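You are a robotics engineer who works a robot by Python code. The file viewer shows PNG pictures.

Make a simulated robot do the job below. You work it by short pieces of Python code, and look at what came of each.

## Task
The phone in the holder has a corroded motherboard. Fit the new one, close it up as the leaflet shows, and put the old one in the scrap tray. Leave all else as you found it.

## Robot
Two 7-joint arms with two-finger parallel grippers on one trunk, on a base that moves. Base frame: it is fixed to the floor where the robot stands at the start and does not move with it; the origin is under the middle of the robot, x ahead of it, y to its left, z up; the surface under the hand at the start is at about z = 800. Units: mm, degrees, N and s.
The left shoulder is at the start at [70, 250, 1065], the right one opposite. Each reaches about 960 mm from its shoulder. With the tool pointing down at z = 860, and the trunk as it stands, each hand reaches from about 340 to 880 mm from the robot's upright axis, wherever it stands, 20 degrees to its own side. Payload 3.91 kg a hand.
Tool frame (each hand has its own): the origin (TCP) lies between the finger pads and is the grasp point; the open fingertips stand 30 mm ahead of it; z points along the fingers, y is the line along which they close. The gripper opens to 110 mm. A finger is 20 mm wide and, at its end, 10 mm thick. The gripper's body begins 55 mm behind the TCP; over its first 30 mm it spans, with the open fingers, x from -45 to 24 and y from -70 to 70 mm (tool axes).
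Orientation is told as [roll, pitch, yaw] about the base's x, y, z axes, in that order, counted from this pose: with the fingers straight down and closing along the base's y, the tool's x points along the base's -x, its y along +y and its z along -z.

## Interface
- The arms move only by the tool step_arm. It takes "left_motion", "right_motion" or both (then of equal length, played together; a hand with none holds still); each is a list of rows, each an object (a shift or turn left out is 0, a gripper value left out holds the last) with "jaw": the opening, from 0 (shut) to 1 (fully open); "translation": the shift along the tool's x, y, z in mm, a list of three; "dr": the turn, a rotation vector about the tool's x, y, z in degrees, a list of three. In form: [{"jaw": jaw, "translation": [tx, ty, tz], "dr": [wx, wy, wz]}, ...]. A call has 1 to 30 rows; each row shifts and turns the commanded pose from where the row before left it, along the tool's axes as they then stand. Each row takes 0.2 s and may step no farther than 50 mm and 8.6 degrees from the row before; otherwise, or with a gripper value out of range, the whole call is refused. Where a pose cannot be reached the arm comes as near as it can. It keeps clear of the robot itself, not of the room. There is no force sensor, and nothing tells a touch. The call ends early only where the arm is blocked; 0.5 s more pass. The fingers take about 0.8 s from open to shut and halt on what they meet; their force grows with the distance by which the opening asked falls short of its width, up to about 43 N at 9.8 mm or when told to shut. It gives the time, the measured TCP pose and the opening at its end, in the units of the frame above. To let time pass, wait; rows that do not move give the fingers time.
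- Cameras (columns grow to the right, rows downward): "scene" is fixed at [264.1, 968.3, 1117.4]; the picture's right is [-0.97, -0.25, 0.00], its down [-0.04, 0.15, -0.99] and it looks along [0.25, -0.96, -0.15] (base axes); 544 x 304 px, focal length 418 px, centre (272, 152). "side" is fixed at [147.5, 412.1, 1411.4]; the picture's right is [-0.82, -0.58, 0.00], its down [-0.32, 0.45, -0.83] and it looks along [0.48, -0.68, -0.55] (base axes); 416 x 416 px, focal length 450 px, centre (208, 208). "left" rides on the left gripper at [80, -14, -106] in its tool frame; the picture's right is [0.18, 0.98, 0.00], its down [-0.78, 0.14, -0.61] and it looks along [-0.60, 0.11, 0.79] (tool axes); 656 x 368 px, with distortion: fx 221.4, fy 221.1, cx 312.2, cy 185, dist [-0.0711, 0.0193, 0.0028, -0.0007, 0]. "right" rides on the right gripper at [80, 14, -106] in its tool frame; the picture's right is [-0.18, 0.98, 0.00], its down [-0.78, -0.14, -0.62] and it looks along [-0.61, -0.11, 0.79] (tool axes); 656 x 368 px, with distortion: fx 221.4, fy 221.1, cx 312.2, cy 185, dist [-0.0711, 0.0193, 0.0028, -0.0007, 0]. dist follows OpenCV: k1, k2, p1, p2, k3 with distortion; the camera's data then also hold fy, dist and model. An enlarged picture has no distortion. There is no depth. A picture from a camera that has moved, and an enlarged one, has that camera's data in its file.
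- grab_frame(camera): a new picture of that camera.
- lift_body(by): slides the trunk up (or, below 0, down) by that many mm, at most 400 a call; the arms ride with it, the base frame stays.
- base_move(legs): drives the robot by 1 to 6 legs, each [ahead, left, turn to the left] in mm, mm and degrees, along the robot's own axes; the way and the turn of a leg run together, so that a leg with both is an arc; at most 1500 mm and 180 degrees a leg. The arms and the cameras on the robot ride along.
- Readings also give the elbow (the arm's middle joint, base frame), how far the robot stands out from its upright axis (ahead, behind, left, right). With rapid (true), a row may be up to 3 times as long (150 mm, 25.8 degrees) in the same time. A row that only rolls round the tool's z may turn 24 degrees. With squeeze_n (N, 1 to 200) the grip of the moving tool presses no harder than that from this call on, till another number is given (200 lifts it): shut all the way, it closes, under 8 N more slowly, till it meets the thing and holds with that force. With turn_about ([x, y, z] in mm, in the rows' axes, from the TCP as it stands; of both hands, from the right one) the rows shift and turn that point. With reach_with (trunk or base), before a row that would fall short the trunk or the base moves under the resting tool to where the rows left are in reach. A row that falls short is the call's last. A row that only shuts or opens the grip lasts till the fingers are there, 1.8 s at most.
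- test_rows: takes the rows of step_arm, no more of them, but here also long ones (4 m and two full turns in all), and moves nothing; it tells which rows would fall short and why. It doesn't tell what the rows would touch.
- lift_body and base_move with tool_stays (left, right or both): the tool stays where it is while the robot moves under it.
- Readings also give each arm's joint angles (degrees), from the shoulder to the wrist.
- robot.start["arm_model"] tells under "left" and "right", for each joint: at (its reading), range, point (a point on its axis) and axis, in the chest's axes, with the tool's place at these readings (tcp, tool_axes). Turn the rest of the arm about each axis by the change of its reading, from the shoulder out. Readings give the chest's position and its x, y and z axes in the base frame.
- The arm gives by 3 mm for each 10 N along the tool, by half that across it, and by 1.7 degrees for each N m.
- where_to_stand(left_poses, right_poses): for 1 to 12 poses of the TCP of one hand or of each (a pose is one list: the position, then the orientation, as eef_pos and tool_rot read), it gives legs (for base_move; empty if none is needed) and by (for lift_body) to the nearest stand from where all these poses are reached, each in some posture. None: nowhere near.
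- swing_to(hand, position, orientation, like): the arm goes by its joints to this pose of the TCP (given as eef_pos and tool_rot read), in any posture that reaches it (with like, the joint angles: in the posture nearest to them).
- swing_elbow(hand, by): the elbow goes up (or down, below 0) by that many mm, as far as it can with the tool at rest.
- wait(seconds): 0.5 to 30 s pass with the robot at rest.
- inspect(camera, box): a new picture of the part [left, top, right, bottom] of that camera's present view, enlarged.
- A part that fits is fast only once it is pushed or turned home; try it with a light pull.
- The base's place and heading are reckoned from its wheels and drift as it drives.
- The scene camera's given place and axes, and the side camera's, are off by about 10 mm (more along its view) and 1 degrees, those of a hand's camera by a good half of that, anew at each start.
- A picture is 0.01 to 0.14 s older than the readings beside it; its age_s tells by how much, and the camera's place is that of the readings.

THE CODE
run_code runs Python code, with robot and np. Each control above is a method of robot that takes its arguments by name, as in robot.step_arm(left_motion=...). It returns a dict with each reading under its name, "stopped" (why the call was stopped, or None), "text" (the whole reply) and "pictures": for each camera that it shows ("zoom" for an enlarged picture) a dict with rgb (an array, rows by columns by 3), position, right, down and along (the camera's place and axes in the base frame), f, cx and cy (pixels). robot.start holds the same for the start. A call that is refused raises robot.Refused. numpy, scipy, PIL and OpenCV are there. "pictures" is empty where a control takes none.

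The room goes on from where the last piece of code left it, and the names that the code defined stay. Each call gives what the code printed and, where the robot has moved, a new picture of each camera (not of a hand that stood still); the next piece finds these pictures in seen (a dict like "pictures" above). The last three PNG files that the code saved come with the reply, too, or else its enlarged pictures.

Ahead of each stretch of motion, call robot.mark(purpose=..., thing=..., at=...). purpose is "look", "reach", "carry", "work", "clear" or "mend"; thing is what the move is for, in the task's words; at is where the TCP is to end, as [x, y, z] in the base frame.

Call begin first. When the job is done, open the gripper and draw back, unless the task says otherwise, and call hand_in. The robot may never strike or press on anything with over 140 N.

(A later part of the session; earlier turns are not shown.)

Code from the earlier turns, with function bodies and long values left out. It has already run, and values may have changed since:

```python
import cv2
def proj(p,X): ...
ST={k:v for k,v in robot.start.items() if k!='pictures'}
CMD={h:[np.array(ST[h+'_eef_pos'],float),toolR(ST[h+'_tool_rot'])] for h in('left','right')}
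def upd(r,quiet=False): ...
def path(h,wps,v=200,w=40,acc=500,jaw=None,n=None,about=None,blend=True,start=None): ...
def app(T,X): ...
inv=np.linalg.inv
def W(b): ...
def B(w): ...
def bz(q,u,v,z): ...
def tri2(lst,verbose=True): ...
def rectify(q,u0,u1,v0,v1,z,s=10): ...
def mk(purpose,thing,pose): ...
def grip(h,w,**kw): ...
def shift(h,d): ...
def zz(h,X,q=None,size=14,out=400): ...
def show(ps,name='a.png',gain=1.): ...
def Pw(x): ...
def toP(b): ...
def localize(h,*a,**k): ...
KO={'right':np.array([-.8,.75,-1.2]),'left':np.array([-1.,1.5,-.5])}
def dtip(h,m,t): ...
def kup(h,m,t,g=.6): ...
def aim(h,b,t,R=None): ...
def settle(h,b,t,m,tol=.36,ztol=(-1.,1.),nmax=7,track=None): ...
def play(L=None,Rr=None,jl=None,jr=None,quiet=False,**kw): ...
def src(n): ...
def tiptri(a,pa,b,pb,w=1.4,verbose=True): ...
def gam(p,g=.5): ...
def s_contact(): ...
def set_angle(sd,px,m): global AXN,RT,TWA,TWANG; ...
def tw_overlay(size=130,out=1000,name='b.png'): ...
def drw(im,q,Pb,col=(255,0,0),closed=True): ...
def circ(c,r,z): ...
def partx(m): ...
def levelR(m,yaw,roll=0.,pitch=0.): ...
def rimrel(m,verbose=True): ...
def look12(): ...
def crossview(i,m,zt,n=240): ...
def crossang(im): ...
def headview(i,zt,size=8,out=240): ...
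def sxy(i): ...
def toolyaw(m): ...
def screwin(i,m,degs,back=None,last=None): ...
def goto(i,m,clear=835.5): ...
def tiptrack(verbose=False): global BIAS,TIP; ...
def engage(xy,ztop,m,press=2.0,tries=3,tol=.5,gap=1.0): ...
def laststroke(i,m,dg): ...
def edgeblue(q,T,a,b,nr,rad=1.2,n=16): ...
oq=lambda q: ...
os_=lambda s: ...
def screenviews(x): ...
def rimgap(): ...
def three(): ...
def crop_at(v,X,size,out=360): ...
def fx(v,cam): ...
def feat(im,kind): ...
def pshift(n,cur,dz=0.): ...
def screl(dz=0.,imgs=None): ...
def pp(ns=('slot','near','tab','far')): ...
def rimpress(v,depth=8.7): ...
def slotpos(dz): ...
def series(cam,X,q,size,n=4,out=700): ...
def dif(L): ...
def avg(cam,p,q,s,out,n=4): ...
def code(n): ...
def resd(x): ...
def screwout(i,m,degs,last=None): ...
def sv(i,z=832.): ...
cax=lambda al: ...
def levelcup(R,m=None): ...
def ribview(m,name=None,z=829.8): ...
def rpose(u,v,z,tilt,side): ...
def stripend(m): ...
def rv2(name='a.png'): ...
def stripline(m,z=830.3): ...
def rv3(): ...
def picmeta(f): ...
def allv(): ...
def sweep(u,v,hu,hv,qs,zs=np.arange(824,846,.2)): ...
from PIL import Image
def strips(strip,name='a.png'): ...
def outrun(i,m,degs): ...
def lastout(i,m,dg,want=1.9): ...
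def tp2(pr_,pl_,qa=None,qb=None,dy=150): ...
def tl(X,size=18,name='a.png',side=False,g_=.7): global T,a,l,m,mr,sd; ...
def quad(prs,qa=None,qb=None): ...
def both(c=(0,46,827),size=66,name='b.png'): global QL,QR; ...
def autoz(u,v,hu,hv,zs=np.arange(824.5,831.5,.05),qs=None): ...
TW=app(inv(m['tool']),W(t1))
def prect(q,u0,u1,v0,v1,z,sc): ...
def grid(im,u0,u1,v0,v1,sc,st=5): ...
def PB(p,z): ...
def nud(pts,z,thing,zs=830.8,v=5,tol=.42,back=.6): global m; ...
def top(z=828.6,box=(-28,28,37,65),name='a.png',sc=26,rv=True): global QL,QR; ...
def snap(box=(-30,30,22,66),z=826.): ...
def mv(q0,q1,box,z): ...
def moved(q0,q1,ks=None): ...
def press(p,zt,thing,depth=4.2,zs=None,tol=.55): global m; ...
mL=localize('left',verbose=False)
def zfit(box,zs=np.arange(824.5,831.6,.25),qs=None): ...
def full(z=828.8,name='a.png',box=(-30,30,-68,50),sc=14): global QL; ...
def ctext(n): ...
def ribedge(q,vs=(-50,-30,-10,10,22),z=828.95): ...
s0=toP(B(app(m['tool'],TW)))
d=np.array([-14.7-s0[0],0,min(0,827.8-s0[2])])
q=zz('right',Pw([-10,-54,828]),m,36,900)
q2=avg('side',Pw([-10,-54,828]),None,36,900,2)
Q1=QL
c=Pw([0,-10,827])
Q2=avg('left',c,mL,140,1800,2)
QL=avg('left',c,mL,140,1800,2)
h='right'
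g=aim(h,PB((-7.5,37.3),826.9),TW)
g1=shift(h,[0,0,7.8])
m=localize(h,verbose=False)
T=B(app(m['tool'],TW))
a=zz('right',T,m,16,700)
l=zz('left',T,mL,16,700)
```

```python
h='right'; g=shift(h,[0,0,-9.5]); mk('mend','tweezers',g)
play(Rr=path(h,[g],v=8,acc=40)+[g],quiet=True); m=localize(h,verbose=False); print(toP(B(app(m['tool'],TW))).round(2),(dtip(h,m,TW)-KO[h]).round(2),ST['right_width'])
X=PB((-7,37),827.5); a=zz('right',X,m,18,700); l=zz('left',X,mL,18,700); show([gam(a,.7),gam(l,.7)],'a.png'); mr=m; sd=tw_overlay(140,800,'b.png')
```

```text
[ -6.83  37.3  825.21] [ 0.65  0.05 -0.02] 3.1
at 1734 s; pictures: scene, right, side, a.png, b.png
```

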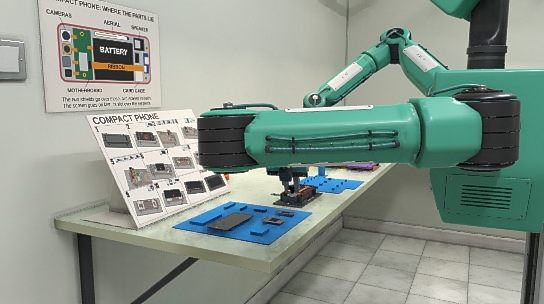

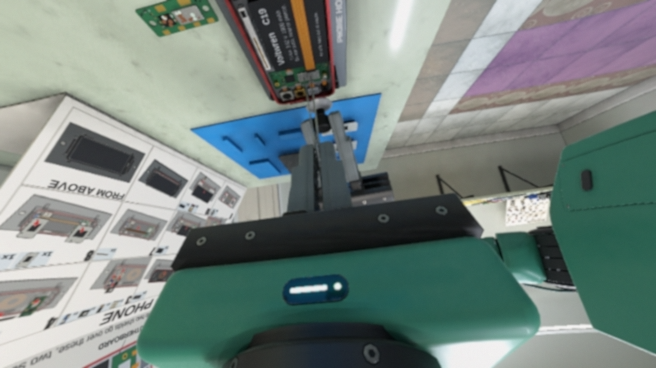

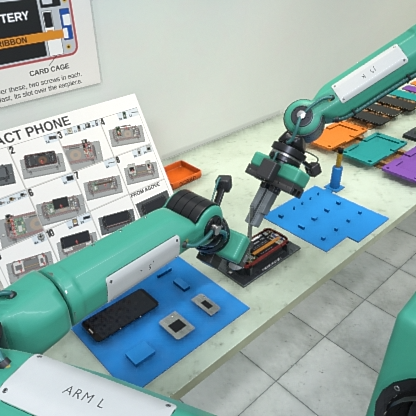

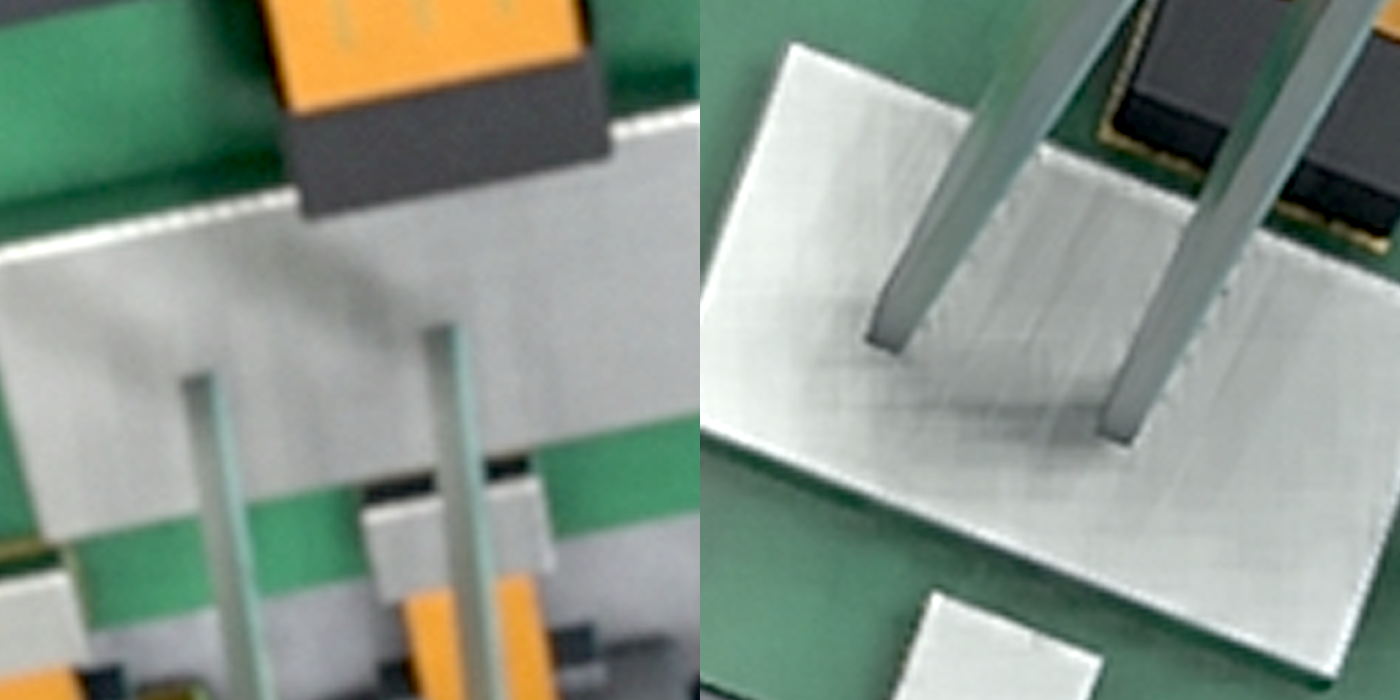

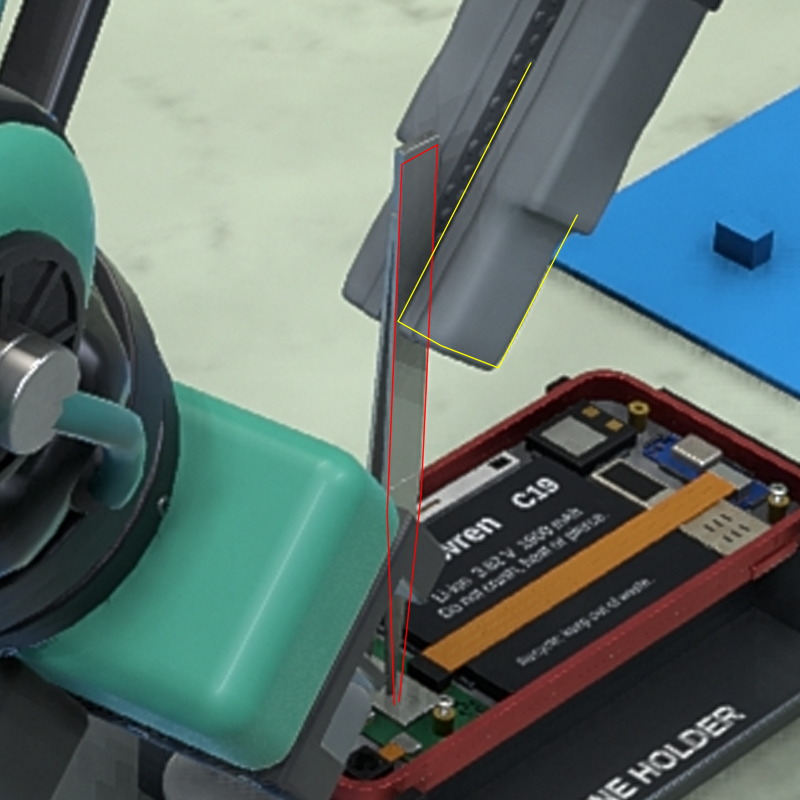

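```python
h='right'
t1=tiptri(a,(198,378),l,(184,346),w=1.3); t2=tiptri(a,(442,326),l,(416,439),w=1.3); TWo=TW.copy(); TW=app(inv(m['tool']),W((t1+t2)/2)); print(TW.round(2),np.linalg.norm(t1-t2)); set_angle(sd,(397,149),m)
g=shift(h,[0,0,7.6]); mk('mend','screw',aim(h,PB((-21.5,36.6),834.2),TW))
play(Rr=path(h,[g],v=12,acc=40),quiet=True); m=localize(h,verbose=False); T=B(app(m['tool'],TW)); print(toP(T).round(2),ST['right_width'])
a=zz('right',T,m,16,700); l=zz('left',T,mL,16,700); show([gam(a,.7),gam(l,.7)],'a.png')
s4=[zz('right',PB((-21.5,36.6),831),m,8,500),avg('left',PB((-21.5,36.6),831),mL,8,500,3),avg('side',PB((-21.5,36.6),831),None,8,500,3)]; show([gam(k,.9) for k in s4],'b.png')
```

```text
B [ -2.95  37.14 827.3 ] miss [0.02, 0.02]
B [ -9.37  37.15 827.22] miss [0.02, 0.02]
[43.48 -0.94 93.71] 6.4171213988112035
heel [-33.1   0.    3. ] L 118.7 angle 38.0 s 28.1 axis x -6.3
[ -6.37  37.8  835.09] 3.1
at 1736 s; pictures: scene, right, side, a.png, b.png
```

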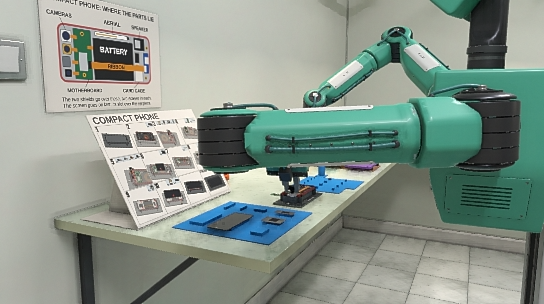

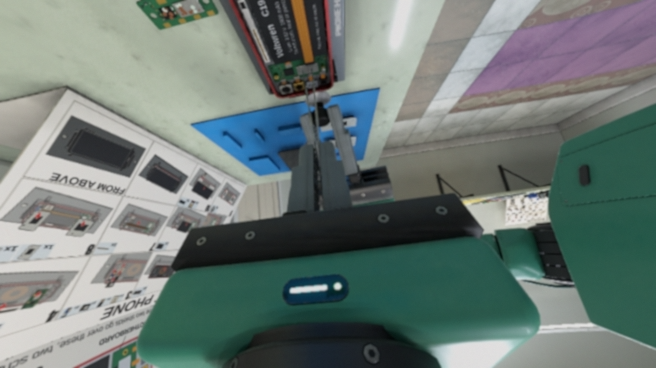

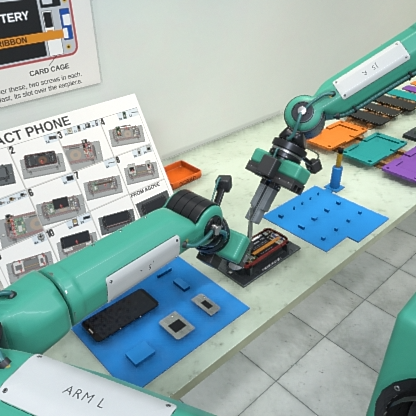

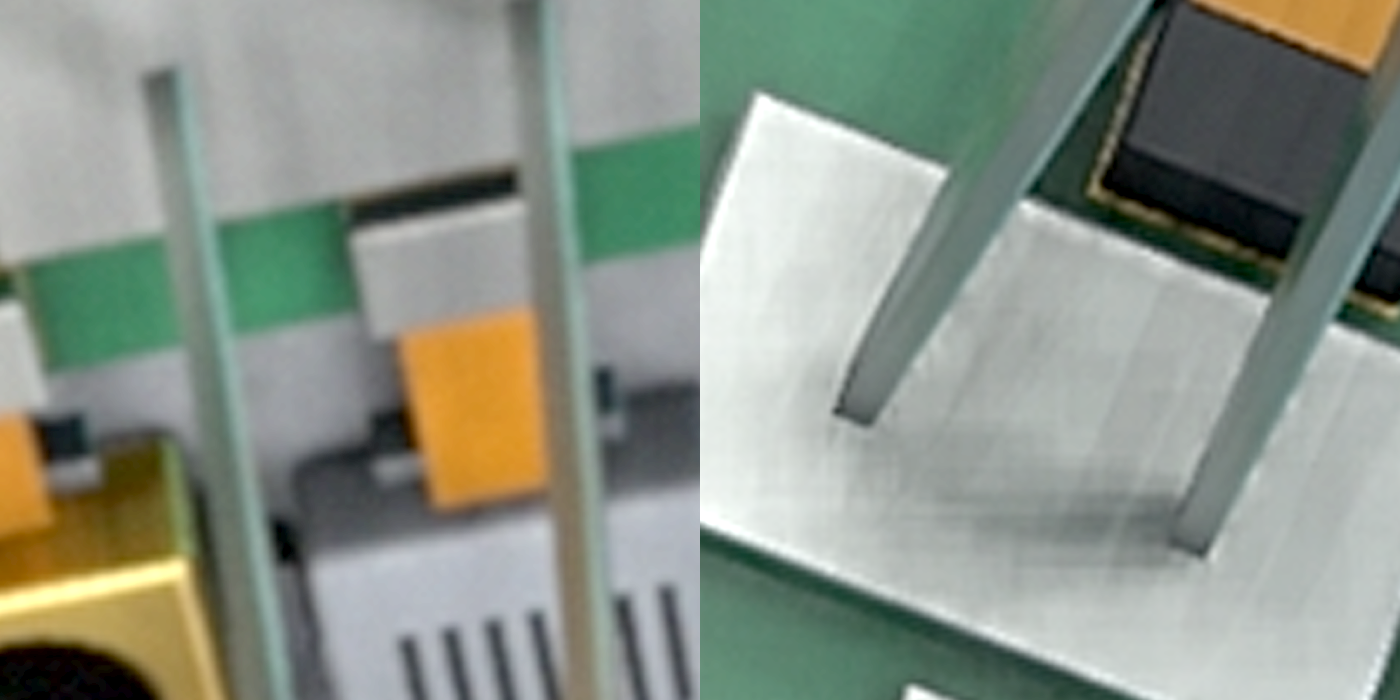

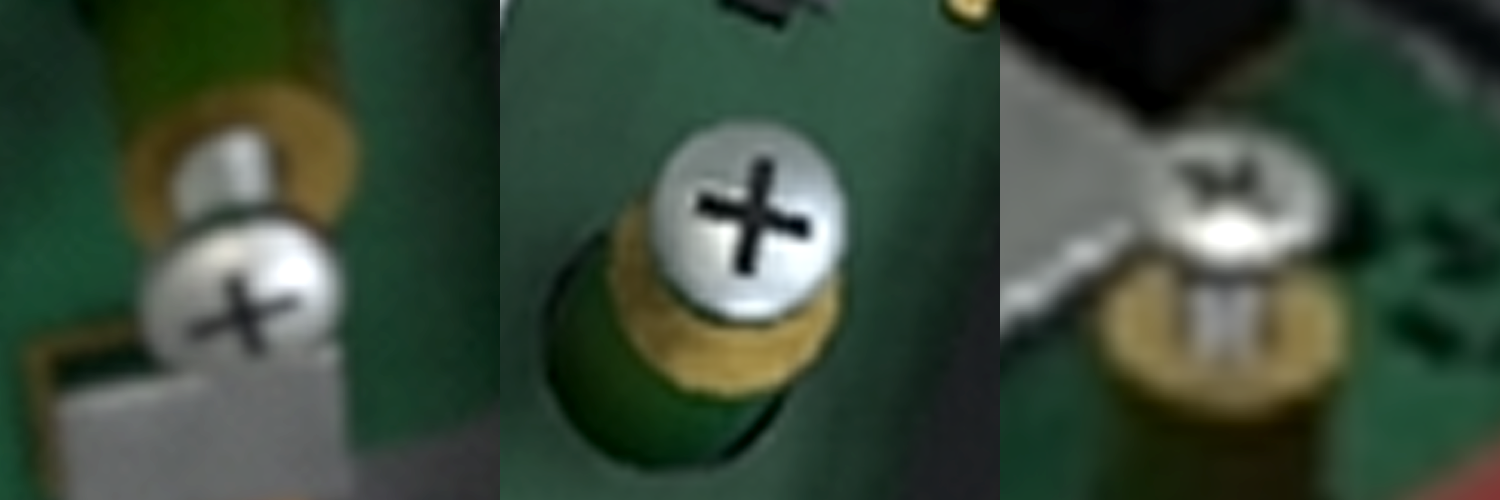

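```python
t1=tiptri(a,(160,76),l,(156,417),w=1.3); t2=tiptri(a,(530,2),l,(491,551),w=1.3); print(app(inv(m['tool']),W((t1+t2)/2)).round(2),np.linalg.norm(t1-t2))
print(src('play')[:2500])
import re
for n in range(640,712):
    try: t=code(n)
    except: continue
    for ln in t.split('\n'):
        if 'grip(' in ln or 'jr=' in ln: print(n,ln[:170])
```

```text
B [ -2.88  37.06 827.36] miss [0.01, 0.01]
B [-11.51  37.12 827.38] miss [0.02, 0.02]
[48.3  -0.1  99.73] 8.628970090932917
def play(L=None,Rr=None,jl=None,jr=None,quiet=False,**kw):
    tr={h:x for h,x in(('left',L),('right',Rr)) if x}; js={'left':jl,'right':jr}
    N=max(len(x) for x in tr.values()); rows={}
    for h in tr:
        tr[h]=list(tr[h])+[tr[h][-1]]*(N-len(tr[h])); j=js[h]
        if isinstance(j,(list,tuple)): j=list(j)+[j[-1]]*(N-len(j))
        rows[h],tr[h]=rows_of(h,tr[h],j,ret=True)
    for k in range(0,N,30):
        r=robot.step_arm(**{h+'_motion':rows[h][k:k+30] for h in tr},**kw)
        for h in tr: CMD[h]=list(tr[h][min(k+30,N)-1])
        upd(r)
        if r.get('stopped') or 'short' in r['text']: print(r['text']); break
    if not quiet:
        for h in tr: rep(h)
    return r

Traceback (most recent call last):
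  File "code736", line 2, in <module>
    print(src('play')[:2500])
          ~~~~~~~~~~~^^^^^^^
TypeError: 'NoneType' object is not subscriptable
at 1736 s; pictures: none, as the robot has not moved
```

```python
h='right'; TW=app(inv(m['tool']),W((t1+t2)/2-[0,0,.2])); mk('mend','screw',aim(h,PB((-21.5,36.6),834.2),TW))
play(Rr=[tuple(CMD[h])]*1,jr=2.45,quiet=True); r=robot.wait(seconds=.8); upd(r); print(ST['right_width'])
m=localize(h,verbose=False); T=B(app(m['tool'],TW)); a0=zz('right',T,m,14,500); l0=zz('left',T,mL,14,500)
g=shift(h,[0,0,3.5]); play(Rr=path(h,[g],v=6,acc=25),quiet=True); m=localize(h,verbose=False); T=B(app(m['tool'],TW)); print(toP(T).round(2),ST['right_width'])
a=zz('right',T,m,14,500); l=zz('left',T,mL,14,500); show([gam(k,.7) for k in (a0,l0,a,l)],'a.png')
```

```text
2.5
[ -6.9   37.27 830.97] 2.5
at 1739 s; pictures: scene, right, side, a.png
```

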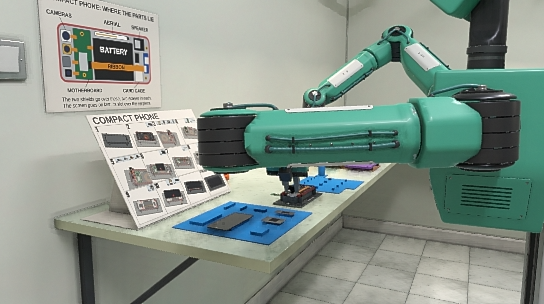

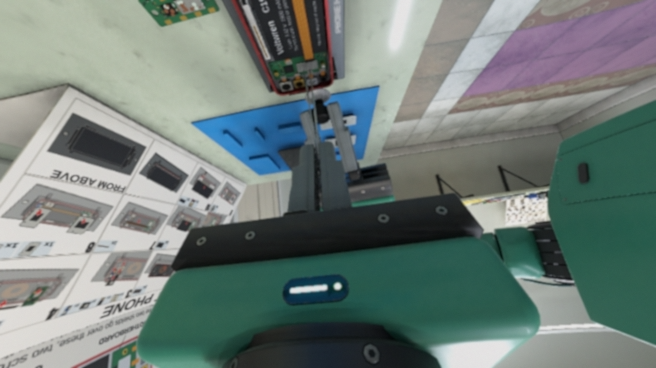

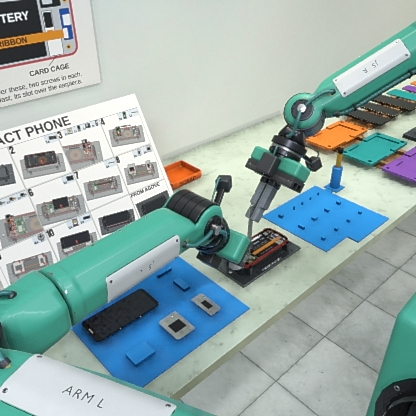

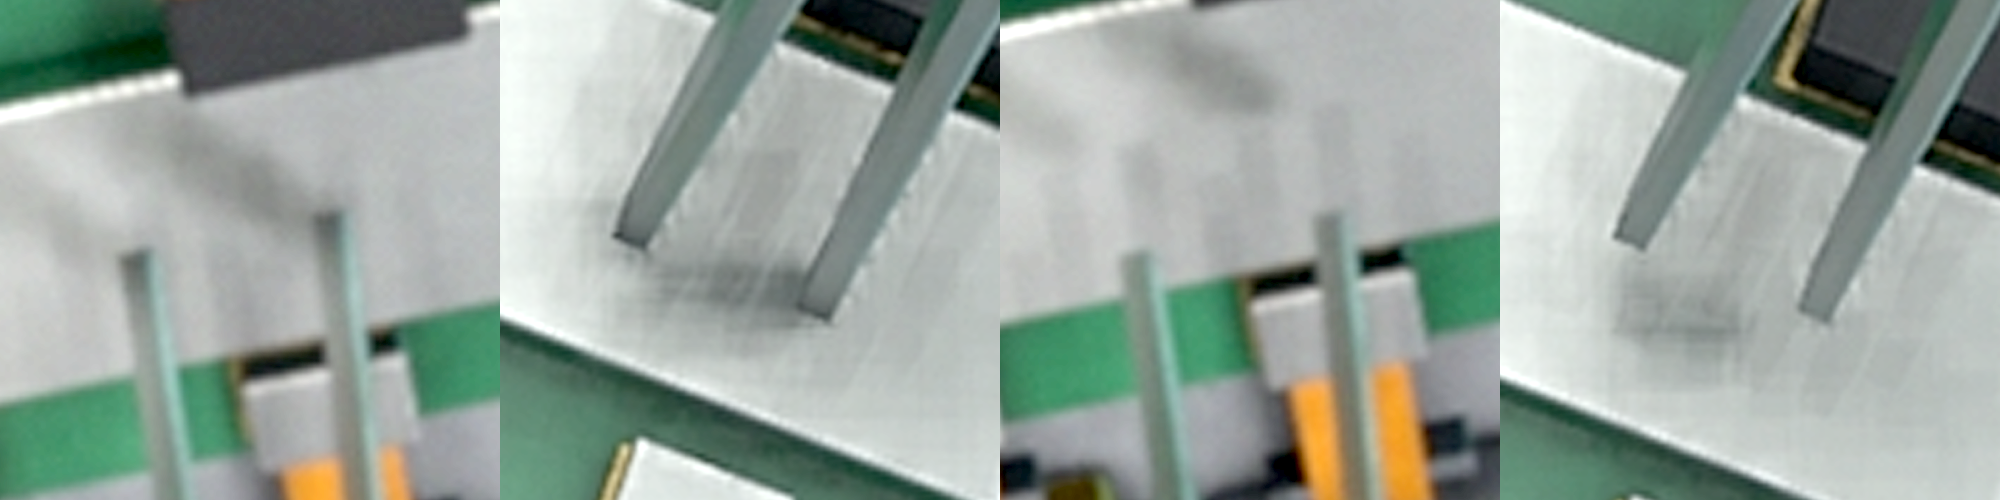

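```python
h='right'
t1=tiptri(a,(137,254),l,(131,245),w=1.3); t2=tiptri(a,(328,213),l,(315,318),w=1.3); TW=app(inv(m['tool']),W((t1+t2)/2)); print(TW.round(2),np.linalg.norm(t1-t2),s_contact())
S4=B(tri2([(s4[0],243,316),(s4[1],252,216)])); print('S4',S4.round(2),toP(S4).round(2),bz(s4[2],222,180,S4[2]).round(2))
kup(h,m,TW,1.); tg=np.array([S4[0],S4[1],834.0])
g1=shift(h,[0,0,3.3]); g=aim(h,tg,TW); mk('mend','screw',aim(h,[S4[0],S4[1],830.9],TW))
play(Rr=path(h,[g1,g],v=9,acc=25),quiet=True); m=localize(h,verbose=False)
def slook(X,size=12,name='a.png',side=True):
    global m,a,l,sd,T
    T=B(app(m['tool'],TW)); print('T',T.round(2),'w',ST['right_width'],'t',ST['time_s'])
    a=zz('right',X,m,size,600); l=zz('left',X,mL,size,600); ims=[gam(a,.8).copy(),gam(l,.8).copy()]; qs=[a,l]
    if side: sd=avg('side',X,None,size,600,2); ims.append(gam(sd,.8).copy()); qs.append(sd)
    for im,q,dv in zip(ims,qs,(-.65,.65,0)):
        p=proj(q,W(T+[0,dv,0])); cv2.drawMarker(im,(int(p[0]),int(p[1])),(255,0,0),cv2.MARKER_CROSS,9,1)
    show(ims,name)
slook(S4+[0,0,.3])
```

```text
B [ -3.71  36.97 830.61] miss [0.01, 0.01]
B [ -9.21  36.96 830.58] miss [0.03, 0.03]
[ 48.39  -0.5  100.39] 5.4991623515462384 (np.float64(19.630162503667975), np.float64(-6.645979002569064))
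B [-21.17  35.91 832.27] miss [0.02, 0.02]
S4 [-21.17  35.91 832.27] [-21.2   36.52 832.27] [-20.99  36.23 832.29]
T [-22.1   35.79 833.98] w 2.5 t 1742.0
at 1742 s; pictures: scene, right, side, a.png
```

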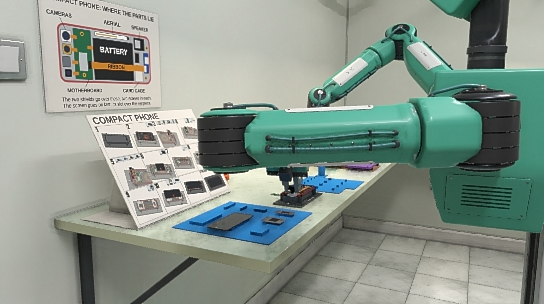

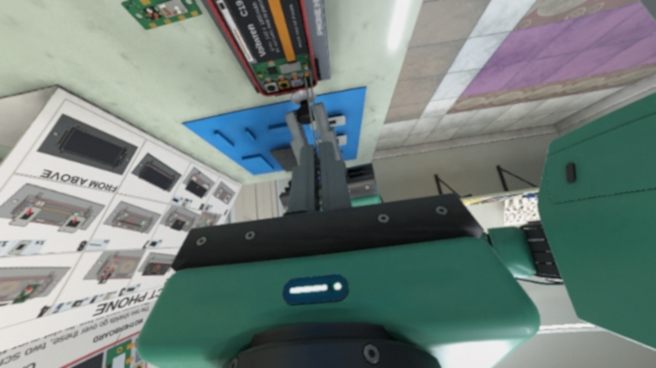

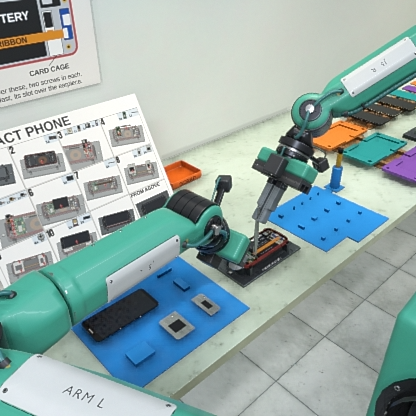

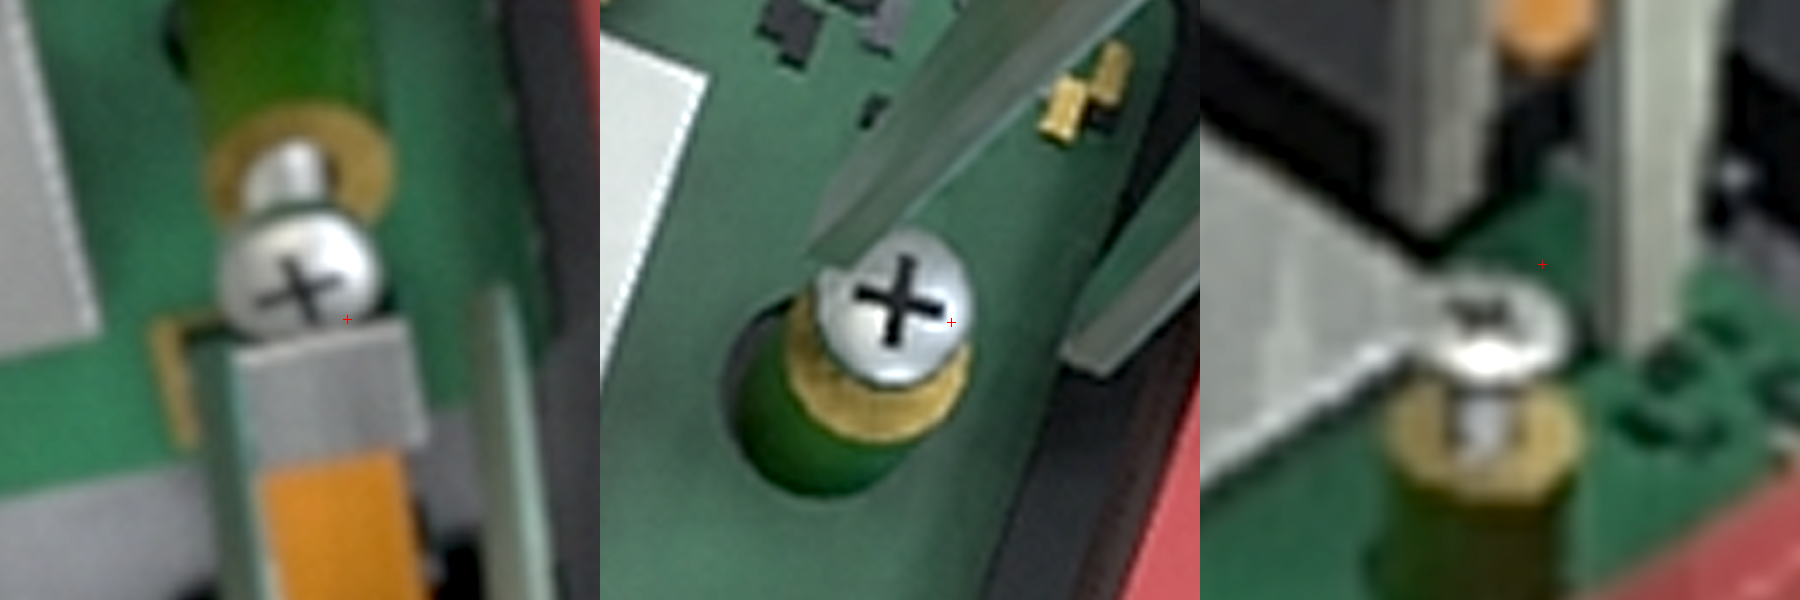

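```python
h='right'; tg=np.array([S4[0]-.08,S4[1],833.2])
m,e,n=settle(h,tg,TW,m,.28,(-.7,.8),nmax=4); print(e.round(2),n)
kup(h,m,TW,.6); tg[2]=830.75; play(Rr=path(h,[aim(h,tg,TW)],v=5,acc=25),quiet=True); m=localize(h,verbose=False)
slook(S4+[0,0,-.6])
```

```text
[-0.76  0.46  0.01] 4
T [-21.44  36.51 830.81] w 2.5 t 1744.8
at 1745 s; pictures: scene, right, side, a.png
```

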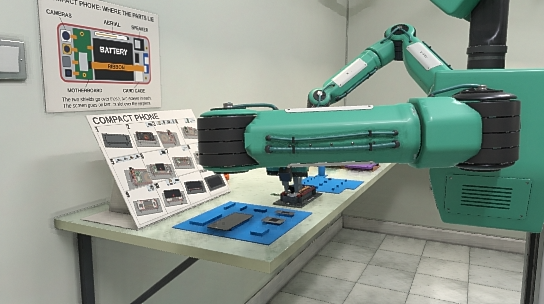

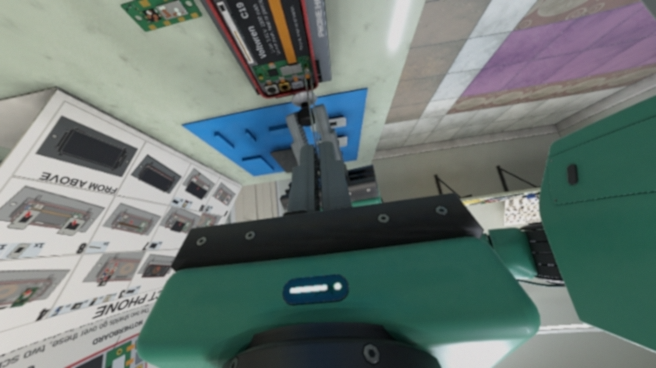

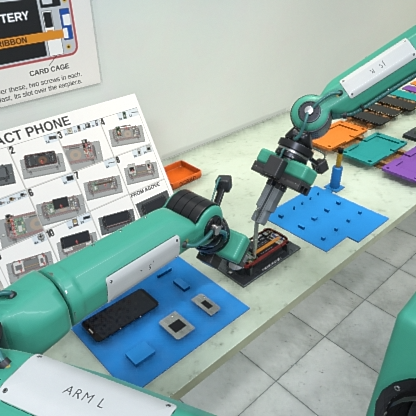

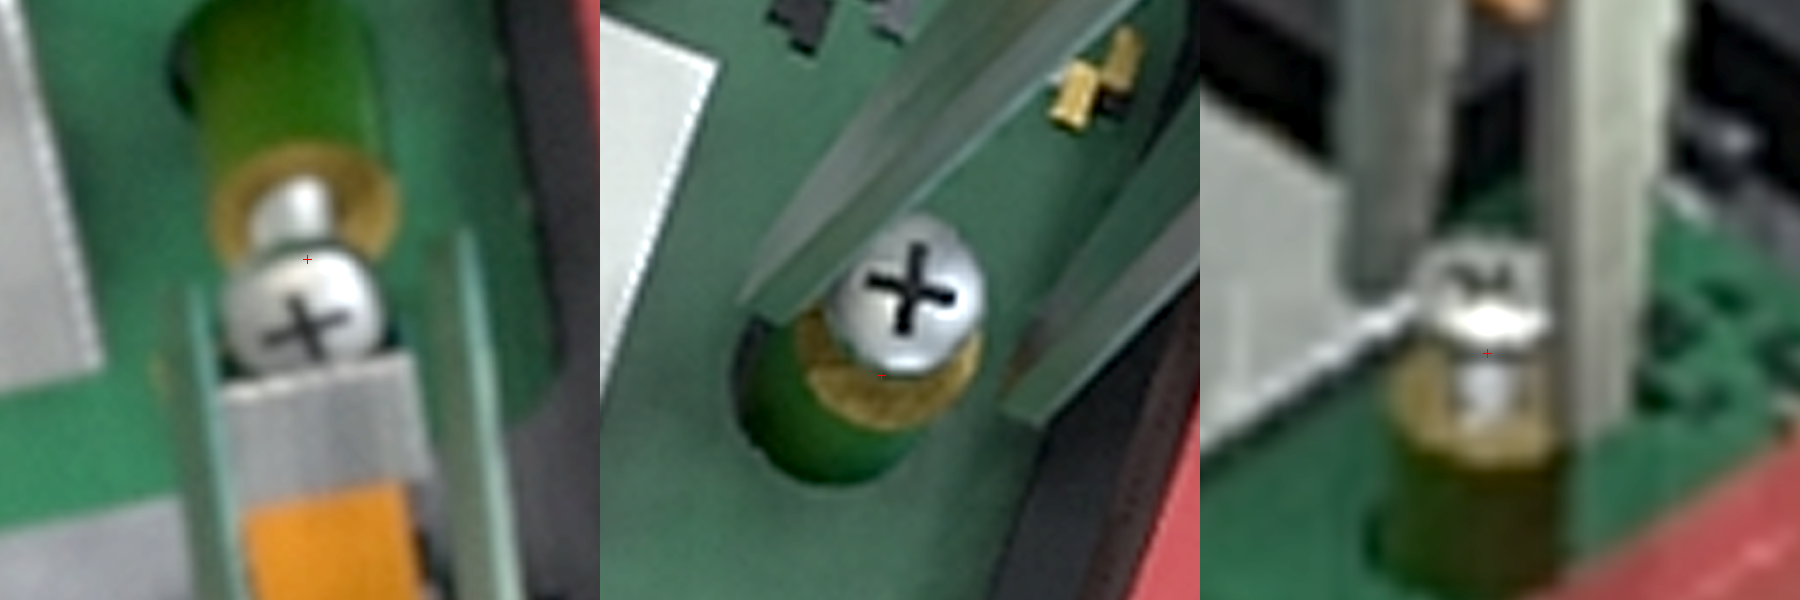

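```python
h='right'; tg=np.array([S4[0]-.1,S4[1],830.75])
for k in range(4):
    e=tg-B(app(m['tool'],TW)); print(e.round(2))
    if abs(e[1])<.3 and abs(e[0])<.42 and -.45<e[2]<.6: break
    play(Rr=[shift(h,e*.75)],quiet=True); m=localize(h,verbose=False)
e=tg-B(app(m['tool'],TW)); print(e.round(2))
if abs(e[1])<.36 and abs(e[0])<.45 and -.5<e[2]<.7:
    grip(h,0,squeeze_n=5,quiet=True); print(ST['right_width']); grip(h,0,squeeze_n=25,quiet=True); m=localize(h,verbose=False)
slook(S4+[0,0,-.6])
```

```text
[ 0.16 -0.61 -0.06]
[ 0.03 -0.73 -0.1 ]
[ 0.    0.23 -0.08]
[ 0.    0.23 -0.08]
1.9
T [-20.98  36.06 830.15] w 1.4 t 1747.0
at 1747 s; pictures: scene, side, a.png
```

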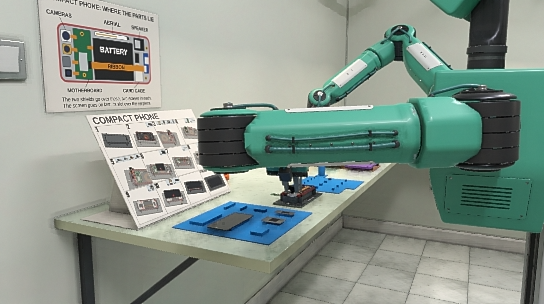

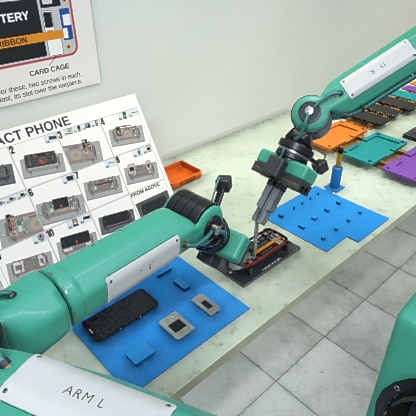

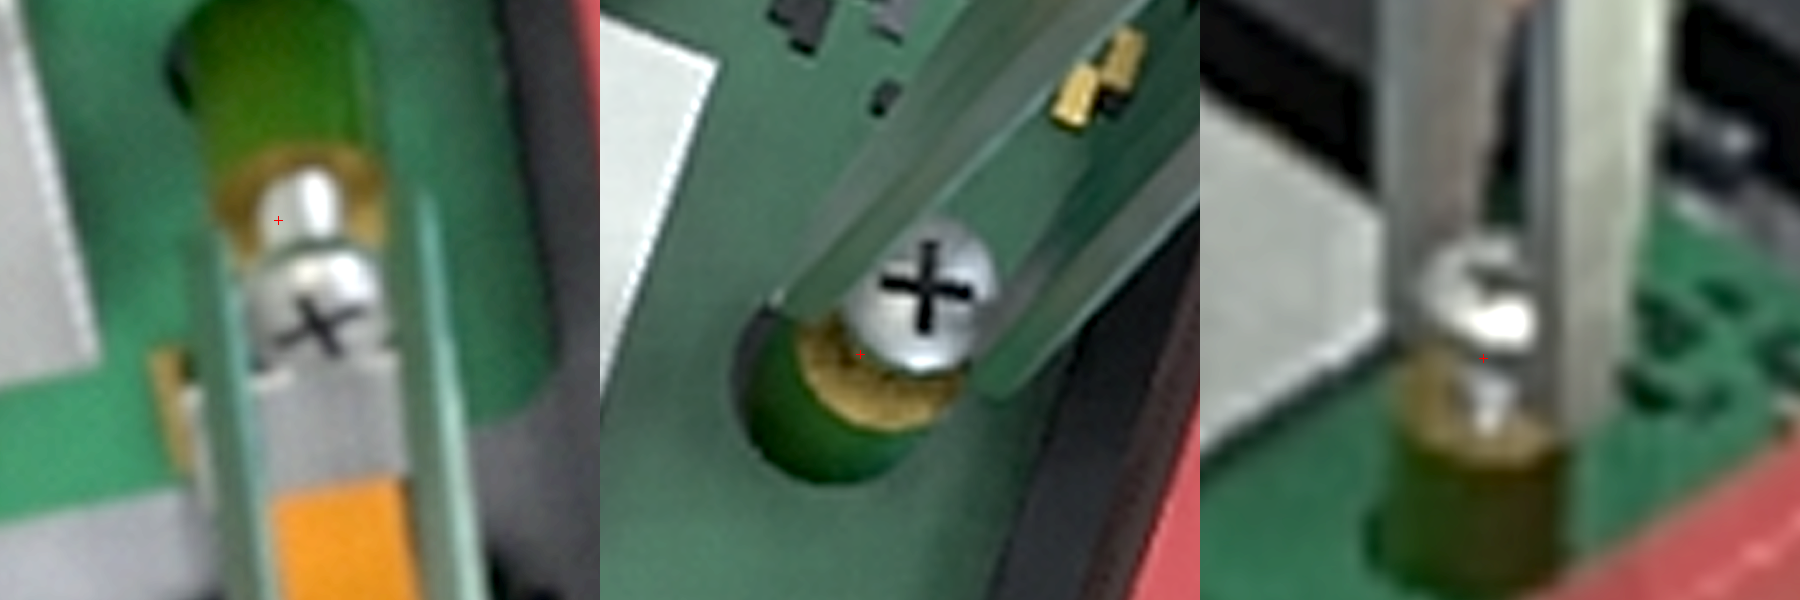

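```python
h='right'; g=shift(h,[0,0,6.5]); mk('mend','screw',g)
play(Rr=path(h,[g],v=7,acc=25),quiet=True); m=localize(h,verbose=False); T=B(app(m['tool'],TW)); slook(T+[0,0,0],10)
s4b=[zz('right',PB((-21.5,36.6),829.3),m,8,500),avg('left',PB((-21.5,36.6),829.3),mL,8,500,3),avg('left',PB((21.5,36.4),829.3),mL,8,500,3),zz('right',PB((21.5,36.4),829.3),m,8,500)]; show([gam(k,.9) for k in s4b],'b.png')
```

```text
T [-21.37  36.02 837.23] w 1.4 t 1748.7
at 1749 s; pictures: scene, right, side, a.png, b.png
```

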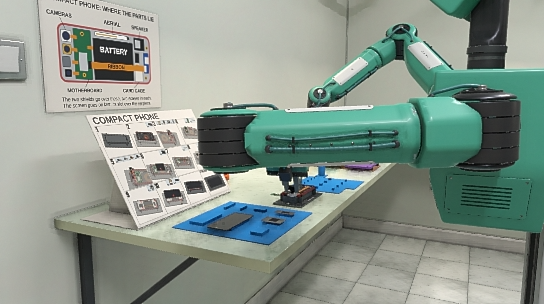

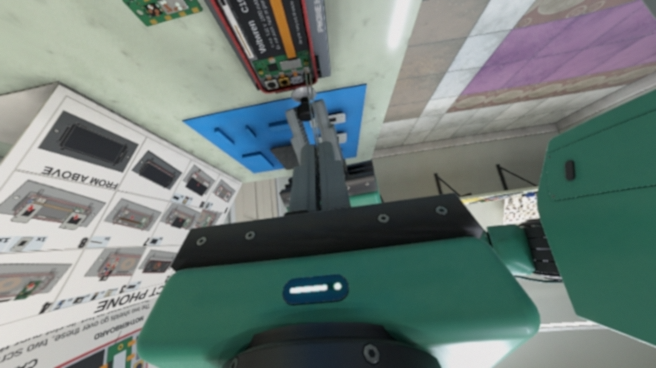

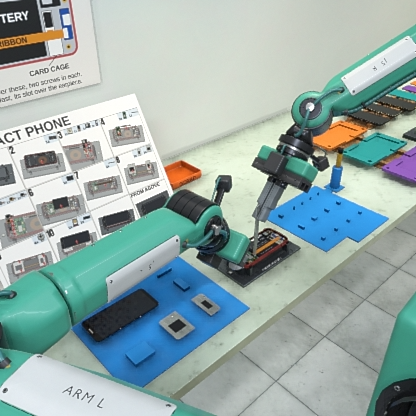

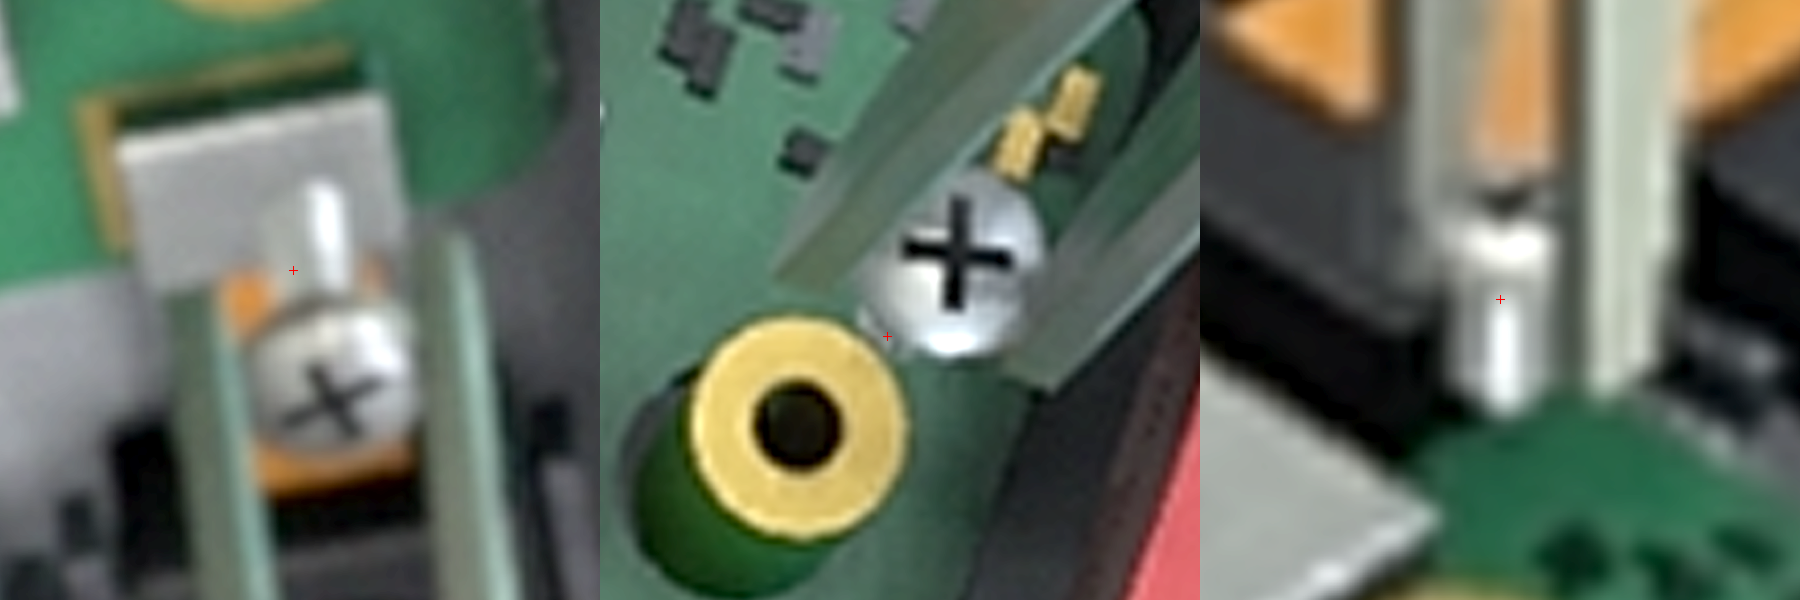

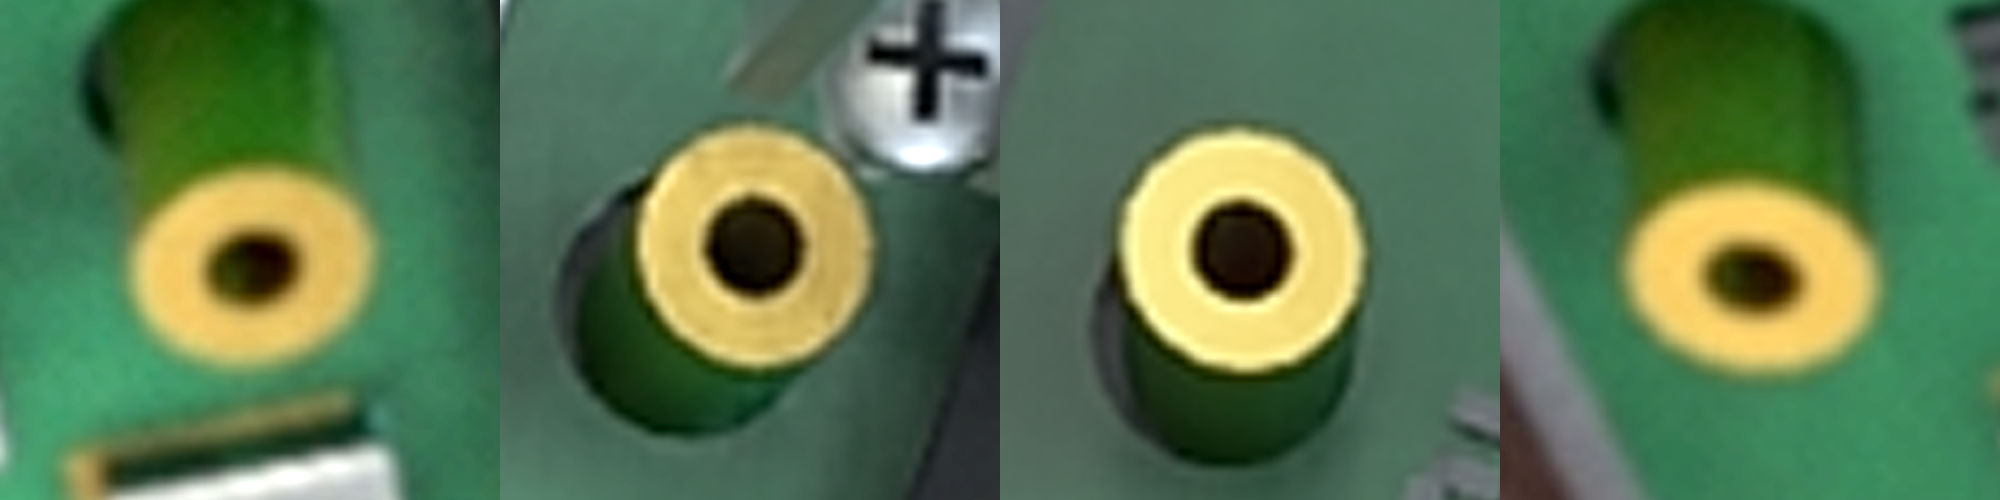

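```python
Hd=B(tri2([(a,334,405),(l,357,255)])); print('side pred',proj(sd,W(Hd)).round(0))
for L_ in (3.2,3.5,3.8,4.1):
    E=Hd-[0,0,L_]; print(L_,proj(a,W(E)).round(0),proj(l,W(E)).round(0),proj(sd,W(E)).round(0))
P4=B(tri2([(s4b[0],253,268),(s4b[1],255,246)])); P3=B(tri2([(s4b[3],253,277),(s4b[2],242,250)])); print(toP(P4).round(2),toP(P3).round(2))
HD=app(inv(m['tool']),W(Hd)); print(HD.round(2),(Hd-T).round(2))
ims=[]
for q in (a,l,sd):
    im=gam(q,.8).copy(); drw(im,q,circ(Hd[:2],1.5,Hd[2]-.9)); drw(im,q,circ(Hd[:2],.7,Hd[2]-3.6),(0,255,0)); ims.append(im)
show(ims,'a.png')
qs=avg('side',[-42,215,810],None,130,1300,2); Image.fromarray(gam(qs,.8)).save('b.png')
Image.fromarray(gam(dict(rgb=rectify(qs,-80,0,150,290,809.85,9)),.8)).save('c.png')
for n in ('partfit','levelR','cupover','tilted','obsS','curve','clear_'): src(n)
```

```text
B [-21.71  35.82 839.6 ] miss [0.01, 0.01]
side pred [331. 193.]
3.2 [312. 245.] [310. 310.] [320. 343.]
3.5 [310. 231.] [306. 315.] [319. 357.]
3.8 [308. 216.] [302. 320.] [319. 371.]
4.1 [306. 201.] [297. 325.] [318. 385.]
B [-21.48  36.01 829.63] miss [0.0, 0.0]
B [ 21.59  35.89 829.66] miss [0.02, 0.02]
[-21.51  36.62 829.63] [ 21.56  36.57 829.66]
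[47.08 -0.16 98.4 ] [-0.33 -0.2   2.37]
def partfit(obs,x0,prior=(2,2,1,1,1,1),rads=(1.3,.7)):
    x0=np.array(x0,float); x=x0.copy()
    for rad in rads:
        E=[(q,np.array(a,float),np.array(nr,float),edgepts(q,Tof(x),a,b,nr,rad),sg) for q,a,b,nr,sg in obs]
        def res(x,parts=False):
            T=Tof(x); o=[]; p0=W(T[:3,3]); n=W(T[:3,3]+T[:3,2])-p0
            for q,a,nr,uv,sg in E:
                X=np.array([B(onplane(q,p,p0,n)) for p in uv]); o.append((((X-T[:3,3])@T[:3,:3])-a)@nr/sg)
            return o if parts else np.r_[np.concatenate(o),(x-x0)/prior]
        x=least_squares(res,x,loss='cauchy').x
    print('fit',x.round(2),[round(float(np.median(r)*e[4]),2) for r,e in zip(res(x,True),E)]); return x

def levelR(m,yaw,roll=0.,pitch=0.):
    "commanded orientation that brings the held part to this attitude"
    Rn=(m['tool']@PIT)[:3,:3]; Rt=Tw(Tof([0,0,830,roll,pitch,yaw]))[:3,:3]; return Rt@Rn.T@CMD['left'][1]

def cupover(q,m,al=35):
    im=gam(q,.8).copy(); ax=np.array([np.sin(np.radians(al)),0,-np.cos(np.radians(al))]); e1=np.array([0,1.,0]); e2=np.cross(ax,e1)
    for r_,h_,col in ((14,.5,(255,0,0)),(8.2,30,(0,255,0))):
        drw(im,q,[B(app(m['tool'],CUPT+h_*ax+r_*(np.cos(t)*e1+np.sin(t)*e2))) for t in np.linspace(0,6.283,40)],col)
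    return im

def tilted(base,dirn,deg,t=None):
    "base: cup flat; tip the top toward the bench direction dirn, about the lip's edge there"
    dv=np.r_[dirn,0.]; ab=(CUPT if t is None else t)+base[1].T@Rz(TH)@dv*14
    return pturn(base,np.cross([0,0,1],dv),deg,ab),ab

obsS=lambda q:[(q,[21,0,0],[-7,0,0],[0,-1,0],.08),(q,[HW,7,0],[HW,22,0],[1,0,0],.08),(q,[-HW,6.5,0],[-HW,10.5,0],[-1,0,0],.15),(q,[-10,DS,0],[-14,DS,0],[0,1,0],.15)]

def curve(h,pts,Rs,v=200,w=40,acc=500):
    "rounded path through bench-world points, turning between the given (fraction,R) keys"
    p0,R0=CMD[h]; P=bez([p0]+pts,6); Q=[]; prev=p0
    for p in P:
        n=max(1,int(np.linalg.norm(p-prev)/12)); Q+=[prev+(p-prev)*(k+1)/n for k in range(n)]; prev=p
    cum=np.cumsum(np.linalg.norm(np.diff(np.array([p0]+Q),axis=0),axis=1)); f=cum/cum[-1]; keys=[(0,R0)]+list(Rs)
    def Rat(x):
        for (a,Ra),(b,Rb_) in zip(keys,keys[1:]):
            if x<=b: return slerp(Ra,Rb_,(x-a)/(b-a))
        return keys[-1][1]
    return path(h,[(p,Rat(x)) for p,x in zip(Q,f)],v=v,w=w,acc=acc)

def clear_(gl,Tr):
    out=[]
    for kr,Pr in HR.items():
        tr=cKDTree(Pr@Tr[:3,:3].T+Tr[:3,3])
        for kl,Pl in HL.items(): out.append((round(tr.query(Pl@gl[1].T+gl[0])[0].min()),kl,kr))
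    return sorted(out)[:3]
at 1749 s; pictures: a.png, b.png, c.png
```

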